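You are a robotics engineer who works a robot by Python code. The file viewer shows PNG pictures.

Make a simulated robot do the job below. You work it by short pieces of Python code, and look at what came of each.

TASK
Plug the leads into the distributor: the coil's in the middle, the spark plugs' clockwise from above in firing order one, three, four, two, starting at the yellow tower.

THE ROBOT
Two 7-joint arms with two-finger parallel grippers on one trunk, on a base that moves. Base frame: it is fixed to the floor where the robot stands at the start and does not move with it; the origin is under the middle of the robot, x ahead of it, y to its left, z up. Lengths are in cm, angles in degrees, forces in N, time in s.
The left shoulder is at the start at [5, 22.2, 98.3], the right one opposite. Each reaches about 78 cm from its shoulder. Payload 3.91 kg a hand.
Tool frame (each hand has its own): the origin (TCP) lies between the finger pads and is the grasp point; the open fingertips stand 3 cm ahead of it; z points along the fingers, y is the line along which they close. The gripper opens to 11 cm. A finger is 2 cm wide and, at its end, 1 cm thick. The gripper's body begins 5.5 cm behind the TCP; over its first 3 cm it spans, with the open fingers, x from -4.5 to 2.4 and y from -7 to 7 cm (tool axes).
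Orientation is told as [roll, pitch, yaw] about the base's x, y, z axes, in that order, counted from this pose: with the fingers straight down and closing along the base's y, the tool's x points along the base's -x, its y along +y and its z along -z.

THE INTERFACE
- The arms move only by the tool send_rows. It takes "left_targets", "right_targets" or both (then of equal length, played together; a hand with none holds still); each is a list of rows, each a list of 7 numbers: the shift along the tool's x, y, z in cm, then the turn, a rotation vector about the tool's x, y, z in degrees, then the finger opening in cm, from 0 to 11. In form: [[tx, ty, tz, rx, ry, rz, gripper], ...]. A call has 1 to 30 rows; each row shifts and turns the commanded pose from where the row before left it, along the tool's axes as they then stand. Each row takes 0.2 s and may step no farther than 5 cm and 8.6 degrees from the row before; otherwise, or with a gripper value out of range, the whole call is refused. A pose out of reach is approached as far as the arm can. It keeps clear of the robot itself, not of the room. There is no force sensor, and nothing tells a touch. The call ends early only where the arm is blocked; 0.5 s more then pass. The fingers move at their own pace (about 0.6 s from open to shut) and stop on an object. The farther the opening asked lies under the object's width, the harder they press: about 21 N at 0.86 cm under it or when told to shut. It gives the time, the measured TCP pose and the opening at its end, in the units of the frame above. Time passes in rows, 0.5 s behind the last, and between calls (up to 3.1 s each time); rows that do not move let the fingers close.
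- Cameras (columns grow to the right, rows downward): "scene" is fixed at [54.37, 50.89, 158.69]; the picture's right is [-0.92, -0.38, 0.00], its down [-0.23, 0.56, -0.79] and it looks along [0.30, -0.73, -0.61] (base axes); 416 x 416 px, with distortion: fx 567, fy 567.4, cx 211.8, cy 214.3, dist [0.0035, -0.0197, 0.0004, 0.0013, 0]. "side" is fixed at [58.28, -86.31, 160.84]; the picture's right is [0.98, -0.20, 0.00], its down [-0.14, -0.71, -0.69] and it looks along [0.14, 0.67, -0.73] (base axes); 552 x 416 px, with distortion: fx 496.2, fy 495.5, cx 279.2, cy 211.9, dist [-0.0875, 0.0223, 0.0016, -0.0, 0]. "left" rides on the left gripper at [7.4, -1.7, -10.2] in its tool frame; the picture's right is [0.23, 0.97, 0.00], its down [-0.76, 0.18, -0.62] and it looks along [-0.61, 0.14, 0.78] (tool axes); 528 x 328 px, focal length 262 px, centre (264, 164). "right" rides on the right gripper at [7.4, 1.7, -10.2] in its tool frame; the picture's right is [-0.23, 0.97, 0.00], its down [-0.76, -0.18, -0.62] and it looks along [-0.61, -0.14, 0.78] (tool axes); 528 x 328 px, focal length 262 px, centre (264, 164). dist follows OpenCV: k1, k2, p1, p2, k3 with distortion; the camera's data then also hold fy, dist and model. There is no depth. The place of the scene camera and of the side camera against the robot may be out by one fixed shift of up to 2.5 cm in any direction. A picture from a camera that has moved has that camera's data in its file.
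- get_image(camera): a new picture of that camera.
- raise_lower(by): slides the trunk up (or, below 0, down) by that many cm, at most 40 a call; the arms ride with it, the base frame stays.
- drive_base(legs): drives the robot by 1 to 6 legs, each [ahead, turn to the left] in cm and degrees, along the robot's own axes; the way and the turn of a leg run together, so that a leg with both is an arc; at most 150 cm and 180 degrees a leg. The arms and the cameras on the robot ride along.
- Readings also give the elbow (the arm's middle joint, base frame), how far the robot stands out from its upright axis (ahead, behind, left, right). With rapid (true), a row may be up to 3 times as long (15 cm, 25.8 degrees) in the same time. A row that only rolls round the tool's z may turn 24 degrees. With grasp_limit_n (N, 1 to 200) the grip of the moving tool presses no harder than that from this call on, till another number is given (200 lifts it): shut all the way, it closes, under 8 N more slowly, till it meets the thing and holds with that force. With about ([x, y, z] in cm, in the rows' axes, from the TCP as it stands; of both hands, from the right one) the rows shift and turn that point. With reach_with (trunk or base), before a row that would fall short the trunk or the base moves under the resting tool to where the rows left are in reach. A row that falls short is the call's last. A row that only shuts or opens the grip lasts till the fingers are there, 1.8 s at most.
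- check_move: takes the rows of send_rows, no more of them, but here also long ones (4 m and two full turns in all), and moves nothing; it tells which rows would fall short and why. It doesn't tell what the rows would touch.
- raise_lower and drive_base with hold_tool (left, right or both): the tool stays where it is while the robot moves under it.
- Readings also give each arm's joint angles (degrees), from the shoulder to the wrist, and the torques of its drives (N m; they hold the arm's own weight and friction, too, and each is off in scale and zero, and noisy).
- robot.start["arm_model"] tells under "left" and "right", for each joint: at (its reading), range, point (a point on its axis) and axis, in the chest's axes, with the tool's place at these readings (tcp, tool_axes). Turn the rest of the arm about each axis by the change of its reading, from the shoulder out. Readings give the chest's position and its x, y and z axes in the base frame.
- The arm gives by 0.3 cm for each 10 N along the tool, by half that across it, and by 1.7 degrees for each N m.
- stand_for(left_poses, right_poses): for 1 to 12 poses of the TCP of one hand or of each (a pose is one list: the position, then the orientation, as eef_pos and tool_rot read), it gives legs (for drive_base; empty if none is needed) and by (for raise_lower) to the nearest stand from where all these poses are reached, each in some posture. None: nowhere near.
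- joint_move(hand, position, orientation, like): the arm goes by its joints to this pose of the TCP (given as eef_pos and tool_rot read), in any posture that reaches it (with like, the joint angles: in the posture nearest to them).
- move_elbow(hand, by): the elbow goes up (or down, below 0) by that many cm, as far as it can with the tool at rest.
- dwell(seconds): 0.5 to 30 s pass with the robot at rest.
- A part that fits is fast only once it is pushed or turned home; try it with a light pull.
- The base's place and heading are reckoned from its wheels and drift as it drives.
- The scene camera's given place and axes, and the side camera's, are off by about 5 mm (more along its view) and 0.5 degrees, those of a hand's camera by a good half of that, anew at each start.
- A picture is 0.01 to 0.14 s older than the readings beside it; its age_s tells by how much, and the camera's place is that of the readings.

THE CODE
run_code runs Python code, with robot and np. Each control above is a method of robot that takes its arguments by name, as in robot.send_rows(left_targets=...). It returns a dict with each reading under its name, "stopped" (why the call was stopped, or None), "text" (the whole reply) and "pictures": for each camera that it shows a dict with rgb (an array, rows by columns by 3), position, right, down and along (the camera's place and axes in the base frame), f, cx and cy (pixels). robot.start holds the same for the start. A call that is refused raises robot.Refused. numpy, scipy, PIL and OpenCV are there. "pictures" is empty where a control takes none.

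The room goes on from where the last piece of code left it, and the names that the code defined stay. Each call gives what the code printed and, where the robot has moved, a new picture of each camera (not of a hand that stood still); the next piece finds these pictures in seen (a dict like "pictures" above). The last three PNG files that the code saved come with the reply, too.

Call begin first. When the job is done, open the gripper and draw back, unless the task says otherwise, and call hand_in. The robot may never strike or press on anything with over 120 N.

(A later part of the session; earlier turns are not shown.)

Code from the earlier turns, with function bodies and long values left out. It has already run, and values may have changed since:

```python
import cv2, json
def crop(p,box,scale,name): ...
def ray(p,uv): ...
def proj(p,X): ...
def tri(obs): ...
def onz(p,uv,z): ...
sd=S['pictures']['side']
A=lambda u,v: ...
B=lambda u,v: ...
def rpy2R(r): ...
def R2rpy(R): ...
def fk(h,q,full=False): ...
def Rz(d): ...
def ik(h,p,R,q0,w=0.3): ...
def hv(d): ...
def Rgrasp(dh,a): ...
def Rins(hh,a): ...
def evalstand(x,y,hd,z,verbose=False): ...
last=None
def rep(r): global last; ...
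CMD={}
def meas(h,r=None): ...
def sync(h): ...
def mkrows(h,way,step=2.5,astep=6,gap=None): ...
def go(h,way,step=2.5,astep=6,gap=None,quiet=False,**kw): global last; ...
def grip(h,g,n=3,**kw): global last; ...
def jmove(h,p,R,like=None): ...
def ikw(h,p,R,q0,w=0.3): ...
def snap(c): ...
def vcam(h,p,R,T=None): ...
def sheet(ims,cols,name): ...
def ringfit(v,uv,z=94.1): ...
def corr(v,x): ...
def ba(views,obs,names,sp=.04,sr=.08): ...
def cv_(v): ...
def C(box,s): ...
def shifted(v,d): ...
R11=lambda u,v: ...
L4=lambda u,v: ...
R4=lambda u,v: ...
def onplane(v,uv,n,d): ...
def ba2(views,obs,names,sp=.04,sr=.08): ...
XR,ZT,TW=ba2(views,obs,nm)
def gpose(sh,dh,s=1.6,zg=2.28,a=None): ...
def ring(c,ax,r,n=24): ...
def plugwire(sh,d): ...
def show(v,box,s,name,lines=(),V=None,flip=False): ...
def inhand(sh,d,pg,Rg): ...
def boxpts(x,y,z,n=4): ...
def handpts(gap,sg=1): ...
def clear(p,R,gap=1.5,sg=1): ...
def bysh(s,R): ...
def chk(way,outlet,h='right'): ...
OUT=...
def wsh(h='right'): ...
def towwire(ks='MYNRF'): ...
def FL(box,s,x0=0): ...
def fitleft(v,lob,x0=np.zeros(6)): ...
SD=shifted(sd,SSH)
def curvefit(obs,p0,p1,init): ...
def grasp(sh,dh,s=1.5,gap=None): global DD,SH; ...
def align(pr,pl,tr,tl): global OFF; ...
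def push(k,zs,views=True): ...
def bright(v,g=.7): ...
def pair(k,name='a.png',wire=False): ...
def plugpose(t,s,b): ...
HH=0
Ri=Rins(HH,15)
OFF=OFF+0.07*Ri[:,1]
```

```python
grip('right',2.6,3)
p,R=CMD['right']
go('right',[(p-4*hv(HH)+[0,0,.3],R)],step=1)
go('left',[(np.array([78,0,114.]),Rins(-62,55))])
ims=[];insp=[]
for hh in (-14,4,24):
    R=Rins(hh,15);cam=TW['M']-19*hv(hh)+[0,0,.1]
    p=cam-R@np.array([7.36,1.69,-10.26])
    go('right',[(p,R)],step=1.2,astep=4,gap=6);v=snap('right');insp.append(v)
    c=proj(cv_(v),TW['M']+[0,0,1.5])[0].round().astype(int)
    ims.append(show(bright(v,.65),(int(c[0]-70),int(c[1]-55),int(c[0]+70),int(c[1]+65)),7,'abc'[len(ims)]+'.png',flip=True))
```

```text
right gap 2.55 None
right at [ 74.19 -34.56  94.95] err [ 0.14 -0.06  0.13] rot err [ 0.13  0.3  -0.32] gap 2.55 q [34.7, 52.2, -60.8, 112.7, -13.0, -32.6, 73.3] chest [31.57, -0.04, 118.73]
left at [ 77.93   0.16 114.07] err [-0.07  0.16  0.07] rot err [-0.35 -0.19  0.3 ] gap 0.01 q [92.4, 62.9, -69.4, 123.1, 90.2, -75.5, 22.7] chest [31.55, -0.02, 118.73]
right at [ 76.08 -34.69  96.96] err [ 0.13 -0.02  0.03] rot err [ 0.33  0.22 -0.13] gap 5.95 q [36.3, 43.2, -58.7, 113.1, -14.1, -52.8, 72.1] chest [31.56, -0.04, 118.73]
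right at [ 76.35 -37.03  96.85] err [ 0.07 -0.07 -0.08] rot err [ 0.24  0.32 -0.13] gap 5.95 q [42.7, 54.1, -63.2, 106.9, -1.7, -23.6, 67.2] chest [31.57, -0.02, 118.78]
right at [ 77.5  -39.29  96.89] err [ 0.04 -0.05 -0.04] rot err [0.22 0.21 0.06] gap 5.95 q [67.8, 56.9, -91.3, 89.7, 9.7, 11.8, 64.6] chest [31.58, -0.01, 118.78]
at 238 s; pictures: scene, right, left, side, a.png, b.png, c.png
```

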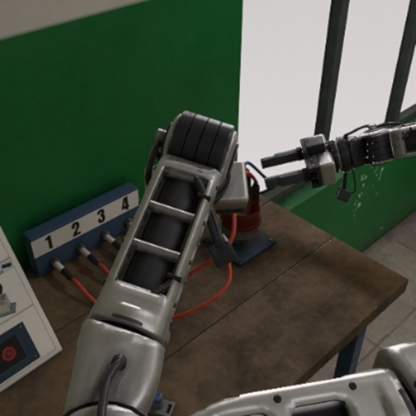

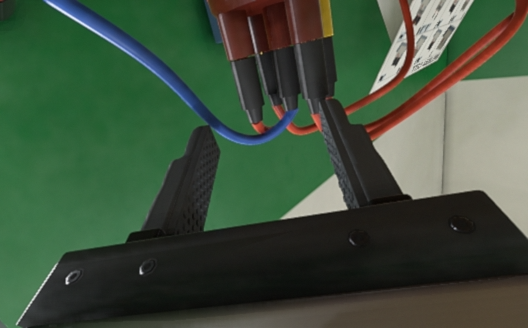

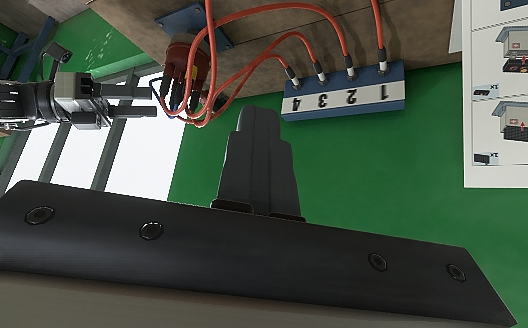

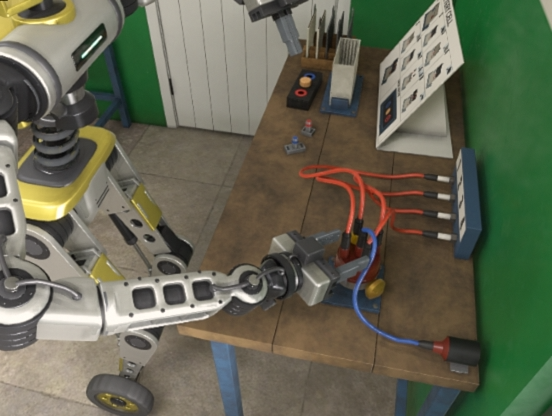

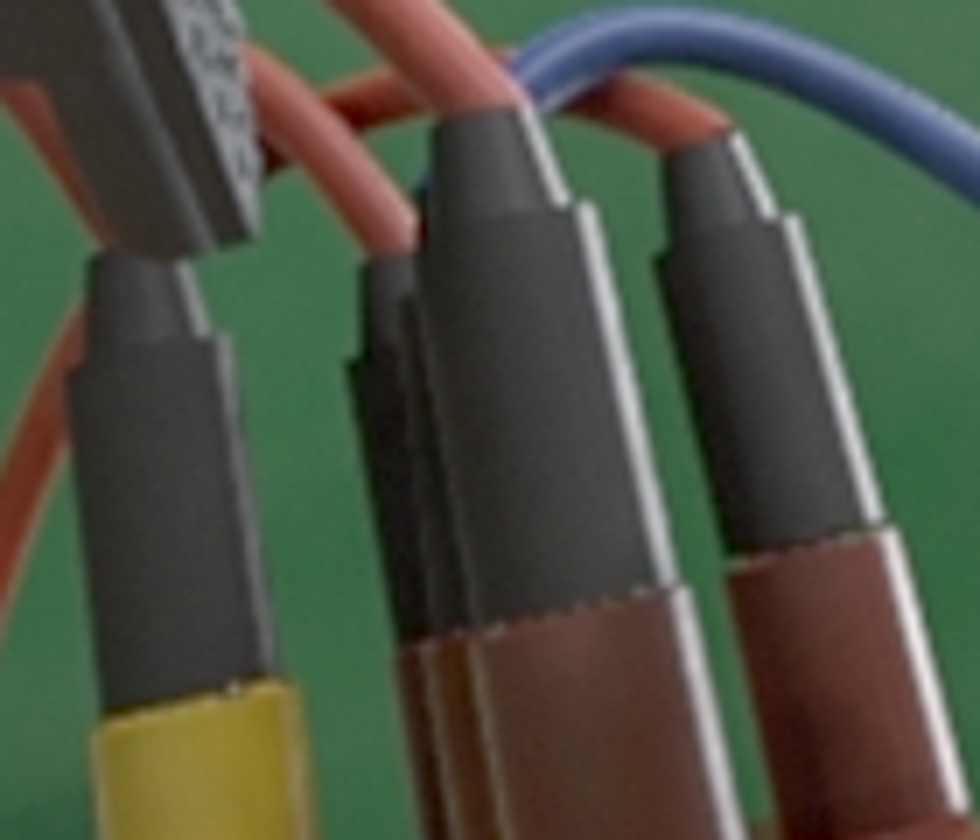

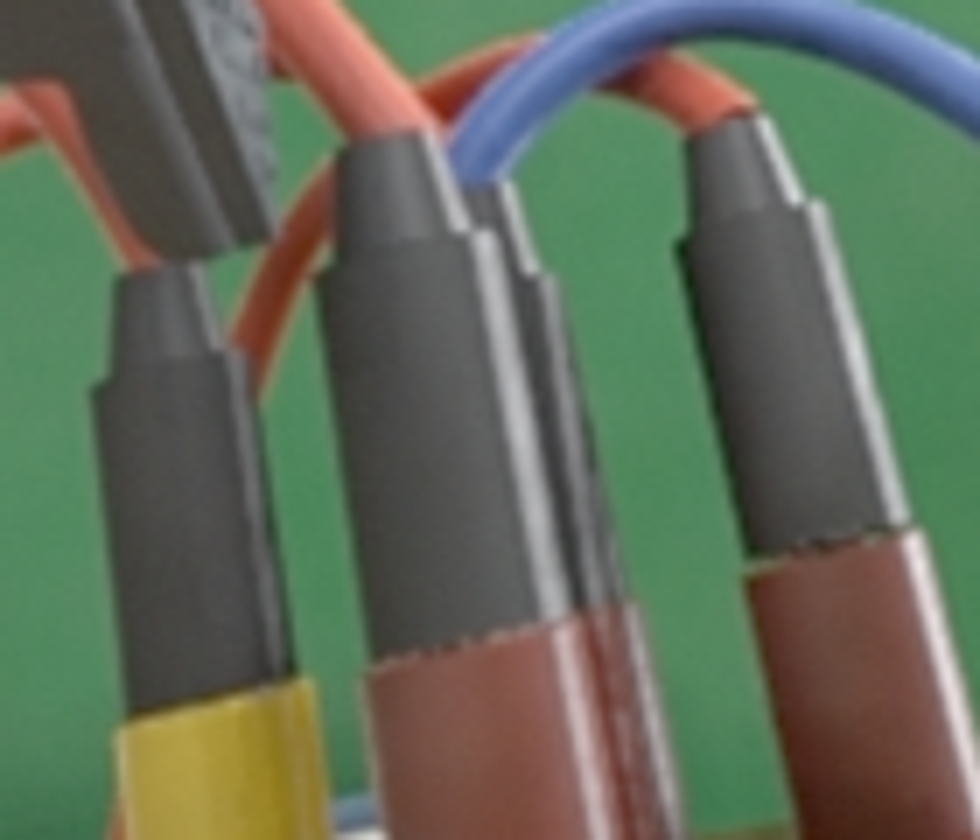

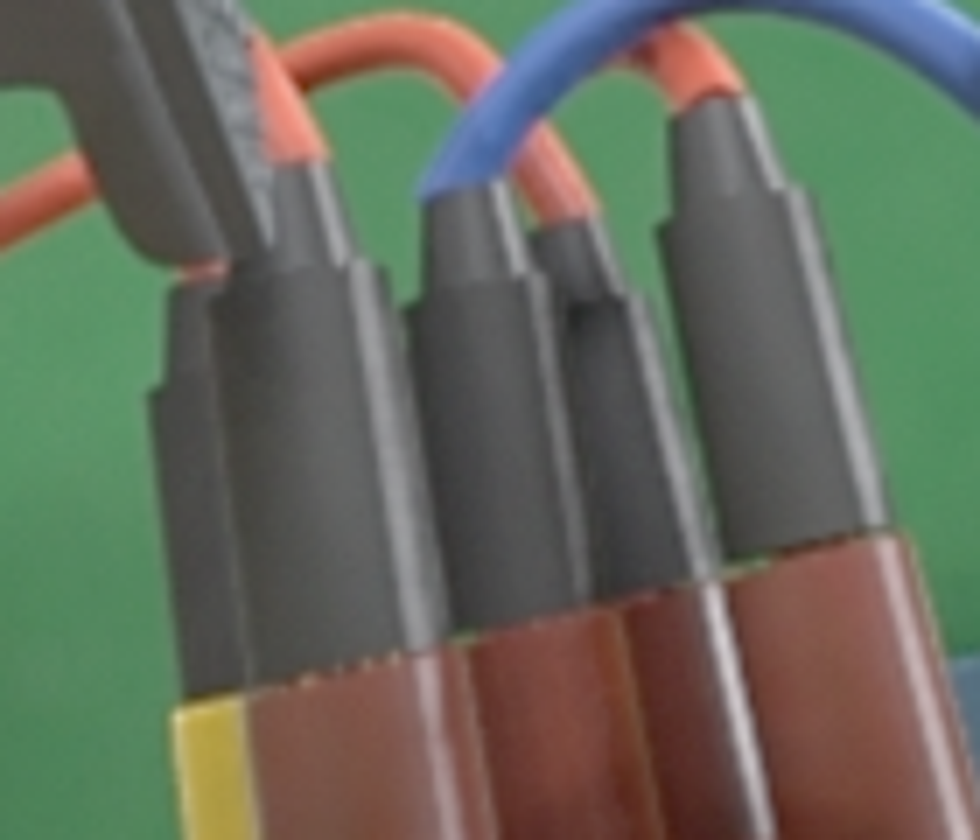

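```python
s4=snap('side')
def bluepts(v,n=25):
    im=v['rgb'].astype(int);m=(im[...,2]>im[...,0]+45)&(im[...,2]>im[...,1]+30)&(im[...,2]>90)
    if v['cam']=='side': m[:225]=0;m[:,:352]=0;m[:,425:]=0;m[350:]=0
    nl,lab,st,_=cv2.connectedComponentsWithStats(m.astype(np.uint8));k=1+st[1:,4].argmax();m=lab==k
    dt=cv2.distanceTransform(m.astype(np.uint8),cv2.DIST_L2,3);ridge=(dt>=cv2.dilate(dt,np.ones((3,3)))-.2)&(dt>.9)
    yy,xx=np.nonzero(ridge);i=np.linspace(0,len(xx)-1,n).astype(int);return np.c_[xx[i],yy[i]].astype(float)
ob=[(SD,bluepts(s4))]+[(cv_(v),bluepts(v)) for v in insp]
CB=curvefit(ob,TW['M']+[0,0,3.9],OUT['c'],[(83.5,-38,98),(82,-42,95),(80,-46,90),(81,-49,86),(85,-50,83)]);print(CB[::14])
for hh in (15,25,35,45):
    R=Rins(hh,15);p,_=bysh(TW['R'],R)
    out={}
    for k,P in handpts(2.3).items():
        W=np.concatenate([P@R.T+p-s*hv(hh) for s in (0,1,2,3,4)])
        out[k]=round(float(np.linalg.norm(W[:,None]-CB[None],axis=2).min()-.4),1)
    W=handpts(2.3)['fing']@R.T+p
    print(hh,'to blue',out,'fingers to boots',{k:round(float(np.linalg.norm(W[:,:2]-TW[k][:2],axis=1).min()-.75),2) for k in 'MNF'})
```

```text
rms 0.6797051960348673 len 32.034626171269174
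[[ 83.33 -34.77  96.27]
 [ 84.07 -36.99  97.99]
 [ 83.85 -38.79  97.73]
 [ 82.99 -40.25  96.22]
 [ 81.81 -41.44  94.18]
 [ 80.61 -42.44  92.29]
 [ 79.71 -43.38  90.92]
 [ 79.46 -44.46  89.7 ]
 [ 80.12 -45.88  88.29]
 [ 81.44 -47.46  86.99]
 [ 83.05 -48.96  86.27]
 [ 84.72 -50.17  86.07]
 [ 86.42 -50.93  85.83]
 [ 88.11 -51.07  84.98]
 [ 89.76 -50.45  82.95]]
15 to blue {'fing': 0.1, 'body': 4.0, 'cam': 6.9, 'wrist': 11.9} fingers to boots {'M': -0.15, 'N': 0.23, 'F': 2.26}
25 to blue {'fing': -0.3, 'body': 3.5, 'cam': 5.8, 'wrist': 11.0} fingers to boots {'M': 0.05, 'N': 0.72, 'F': 2.52}
35 to blue {'fing': -0.3, 'body': 3.0, 'cam': 4.8, 'wrist': 10.4} fingers to boots {'M': 0.4, 'N': 1.11, 'F': 2.73}
45 to blue {'fing': -0.4, 'body': 2.8, 'cam': 3.9, 'wrist': 9.9} fingers to boots {'M': 0.77, 'N': 1.12, 'F': 2.77}
at 238 s; pictures: none, as the robot has not moved
```

```python
def jz(v,k):
    c=proj(cv_(v),TW[k]+[0,0,-.1])[0].round().astype(int)
    return show(bright(v,.65),(int(c[0]-20),int(c[1]-12),int(c[0]+20),int(c[1]+12)),14,None,flip=True)
def avg(n=4):
    vs=[snap('right') for _ in range(n)];return dict(vs[0],rgb=np.mean([v['rgb'] for v in vs],0).astype(np.uint8))
a0=avg();last=robot.dwell(seconds=25);a1=avg()
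sheet([jz(a0,'R'),jz(a0,'M'),jz(a0,'N'),jz(a1,'R'),jz(a1,'M'),jz(a1,'N')],3,'a.png')
# vertical shift of plug 4's boot step against its tower, before and after the wait
c=proj(cv_(a0),TW['R']+[0,0,2.9])[0].round().astype(int);c2=proj(cv_(a0),TW['R']+[0,0,-1.8])[0].round().astype(int)
for cc in (c,c2):
    A0,A1=[np.float32(cv2.cvtColor(a['rgb'],cv2.COLOR_RGB2GRAY))[cc[1]-14:cc[1]+14,cc[0]-18:cc[0]+18] for a in(a0,a1)]
    print(cv2.findTransformECC(A0,A1,np.eye(2,3,dtype=np.float32),cv2.MOTION_TRANSLATION)[1][:,2])
print('cm per px',np.linalg.norm(cv_(a0)['position']-TW['R'])/262/1.1)
```

```text
[ 0.27 -0.33]
[ 0.39 -0.26]
cm per px 0.06083861238272033
at 263 s; pictures: scene, side, a.png
```

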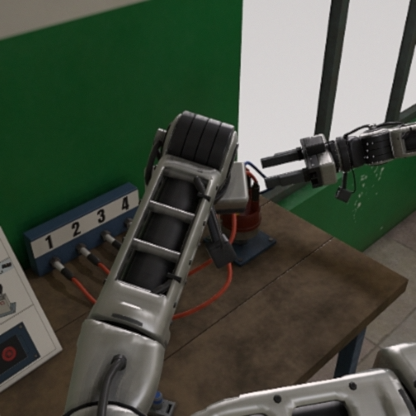

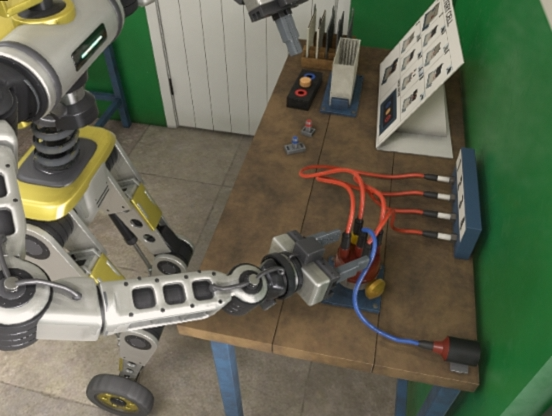

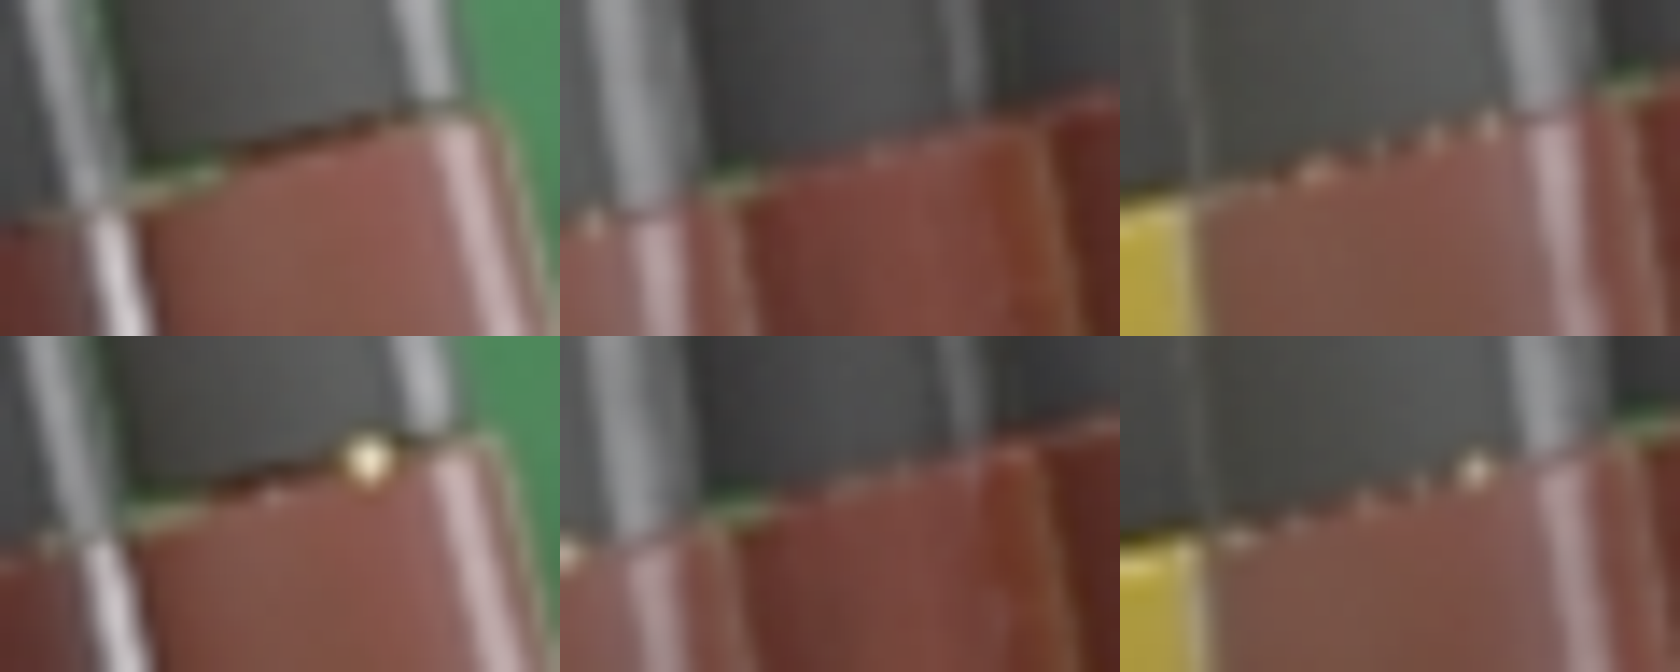

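```python
p,R=CMD['right']
go('right',[(p-6*hv(24)+[0,0,2],R),(np.array([70,-36,110.]),Rins(5,65))],step=1.5,gap=11)
go('right',[(np.array([76,-30,117.]),Rins(5,88))],step=2)
vt=snap('right')
go('right',[(np.array([62,-40,116.]),Rins(-5,70))],step=2.5)
go('left',[(np.array([70,0,122.]),Rins(-40,65))],gap=11)
last=robot.dwell(seconds=3)
sf=snap('side');cf=snap('scene')
show(bright(vt,.8),(120,0,528,220),3,'a.png',flip=True)
sheet([show(s,(190,0,500,400),2,None) for s in(dict(sd,cam='side'),sf)],2,'b.png')
```

```text
right at [ 70.75 -37.45 107.36] err [ 0.75 -1.45 -2.64] rot err [  2.92 -11.35   3.76] gap 10.95 q [41.2, 14.3, -2.8, 111.4, -142.5, 114.7, 173.2] chest [31.58, 0.0, 118.78]
right at [ 70.83 -37.33 107.37] err [-5.17 -7.33 -9.63] rot err [  5.7  -34.27   3.71] gap 10.95 q [41.4, 14.3, -2.8, 111.0, -142.2, 114.6, 172.9] chest [31.58, -0.01, 118.78]
right at [ 60.61 -47.75  97.93] err [ -1.39  -7.75 -18.07] rot err [  5.68 -34.07   3.71] gap 10.95 q [8.9, 14.7, 29.8, 118.3, -128.7, 92.2, 153.0] chest [31.59, -0.01, 118.73]
left at [ 70.08  -0.03 122.08] err [ 0.08 -0.03  0.08] rot err [ 0.01 -0.27  0.18] gap 11.03 q [112.7, 48.0, -68.0, 123.6, 102.7, -100.8, 61.5] chest [31.58, 0.01, 118.65]
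at 275 s; pictures: scene, right, left, side, a.png, b.png
```

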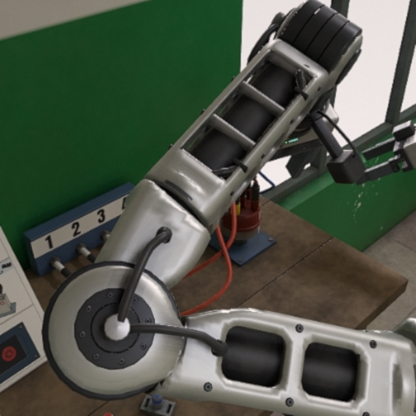

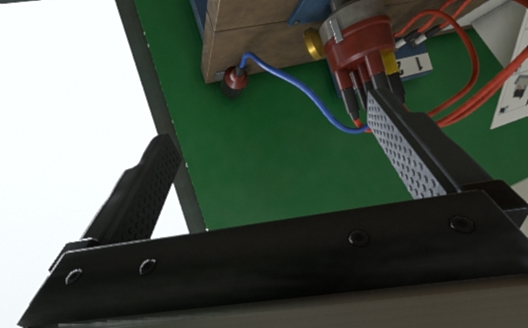

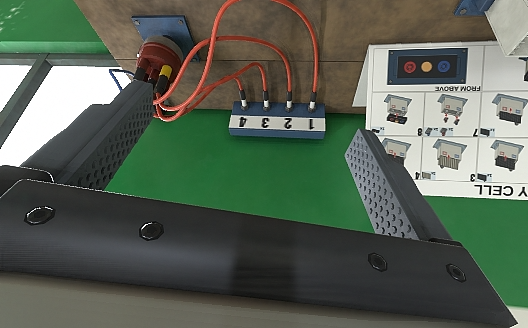

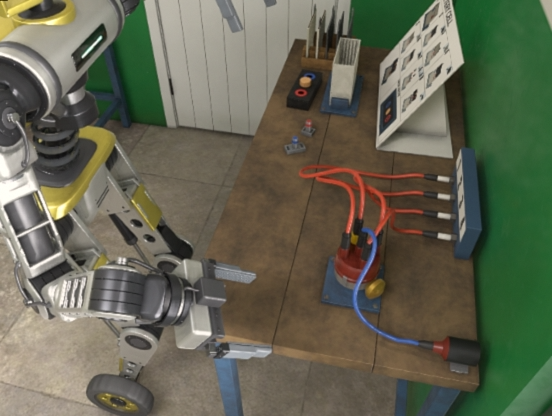

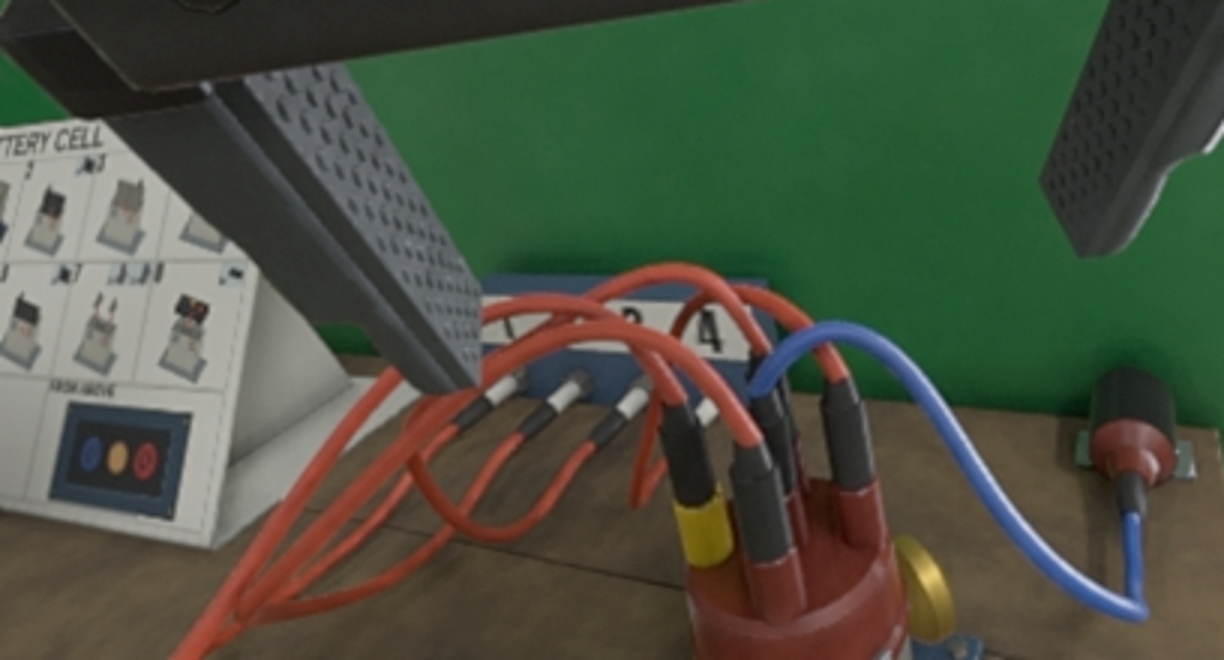

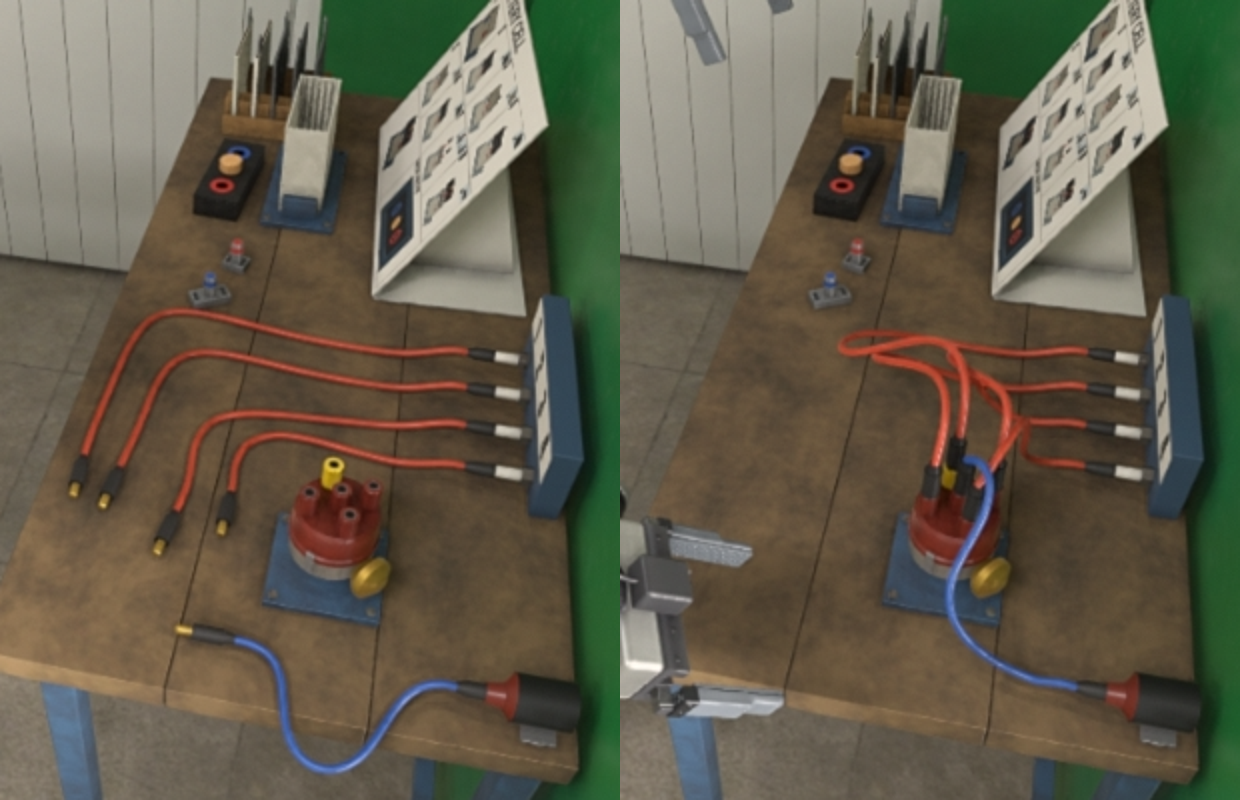

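```python
sync('right');sync('left');rep(last)
print(clear(*CMD['right'],11))
vf=snap('right');sf=snap('side')
sheet([show(bright(vf,.7),(290,0,440,150),5,None,flip=True),show(sf,(315,200,415,300),7,None)],2,'a.png')
```

```text
t 274.9 stopped None
left [70.11, -0.06, 122.06] [0.2, -25.2, -40.0] gap 11.03 q [112.6, 48.1, -68.0, 123.6, 102.6, -100.7, 61.3] elb [70.22, 30.81, 127.47]
right [60.61, -47.72, 97.94] [11.7, -53.2, -8.6] gap 10.95 q [8.9, 14.7, 29.7, 118.4, -128.9, 92.3, 153.2] elb [30.12, -32.82, 90.92]
base [31.43, 0.35, -22.0] chest [31.57, -0.01, 118.65]
{'fing': (17.3, 14.6), 'body': (24.8, 18.2), 'cam': (29.3, 13.9), 'wrist': (33.4, 21.4)}
at 275 s; pictures: a.png
```

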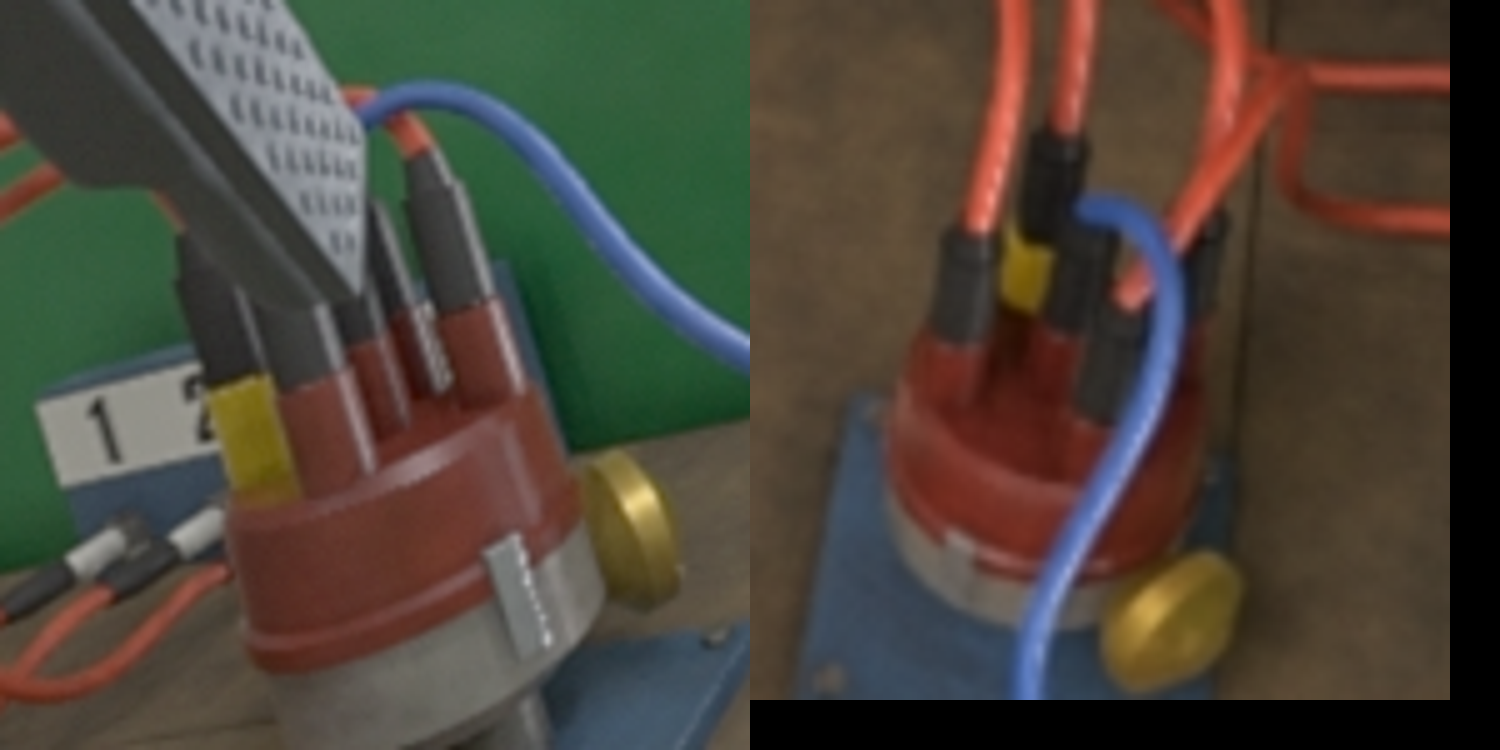

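Request:
hand_in()

```text
Handed in.
```

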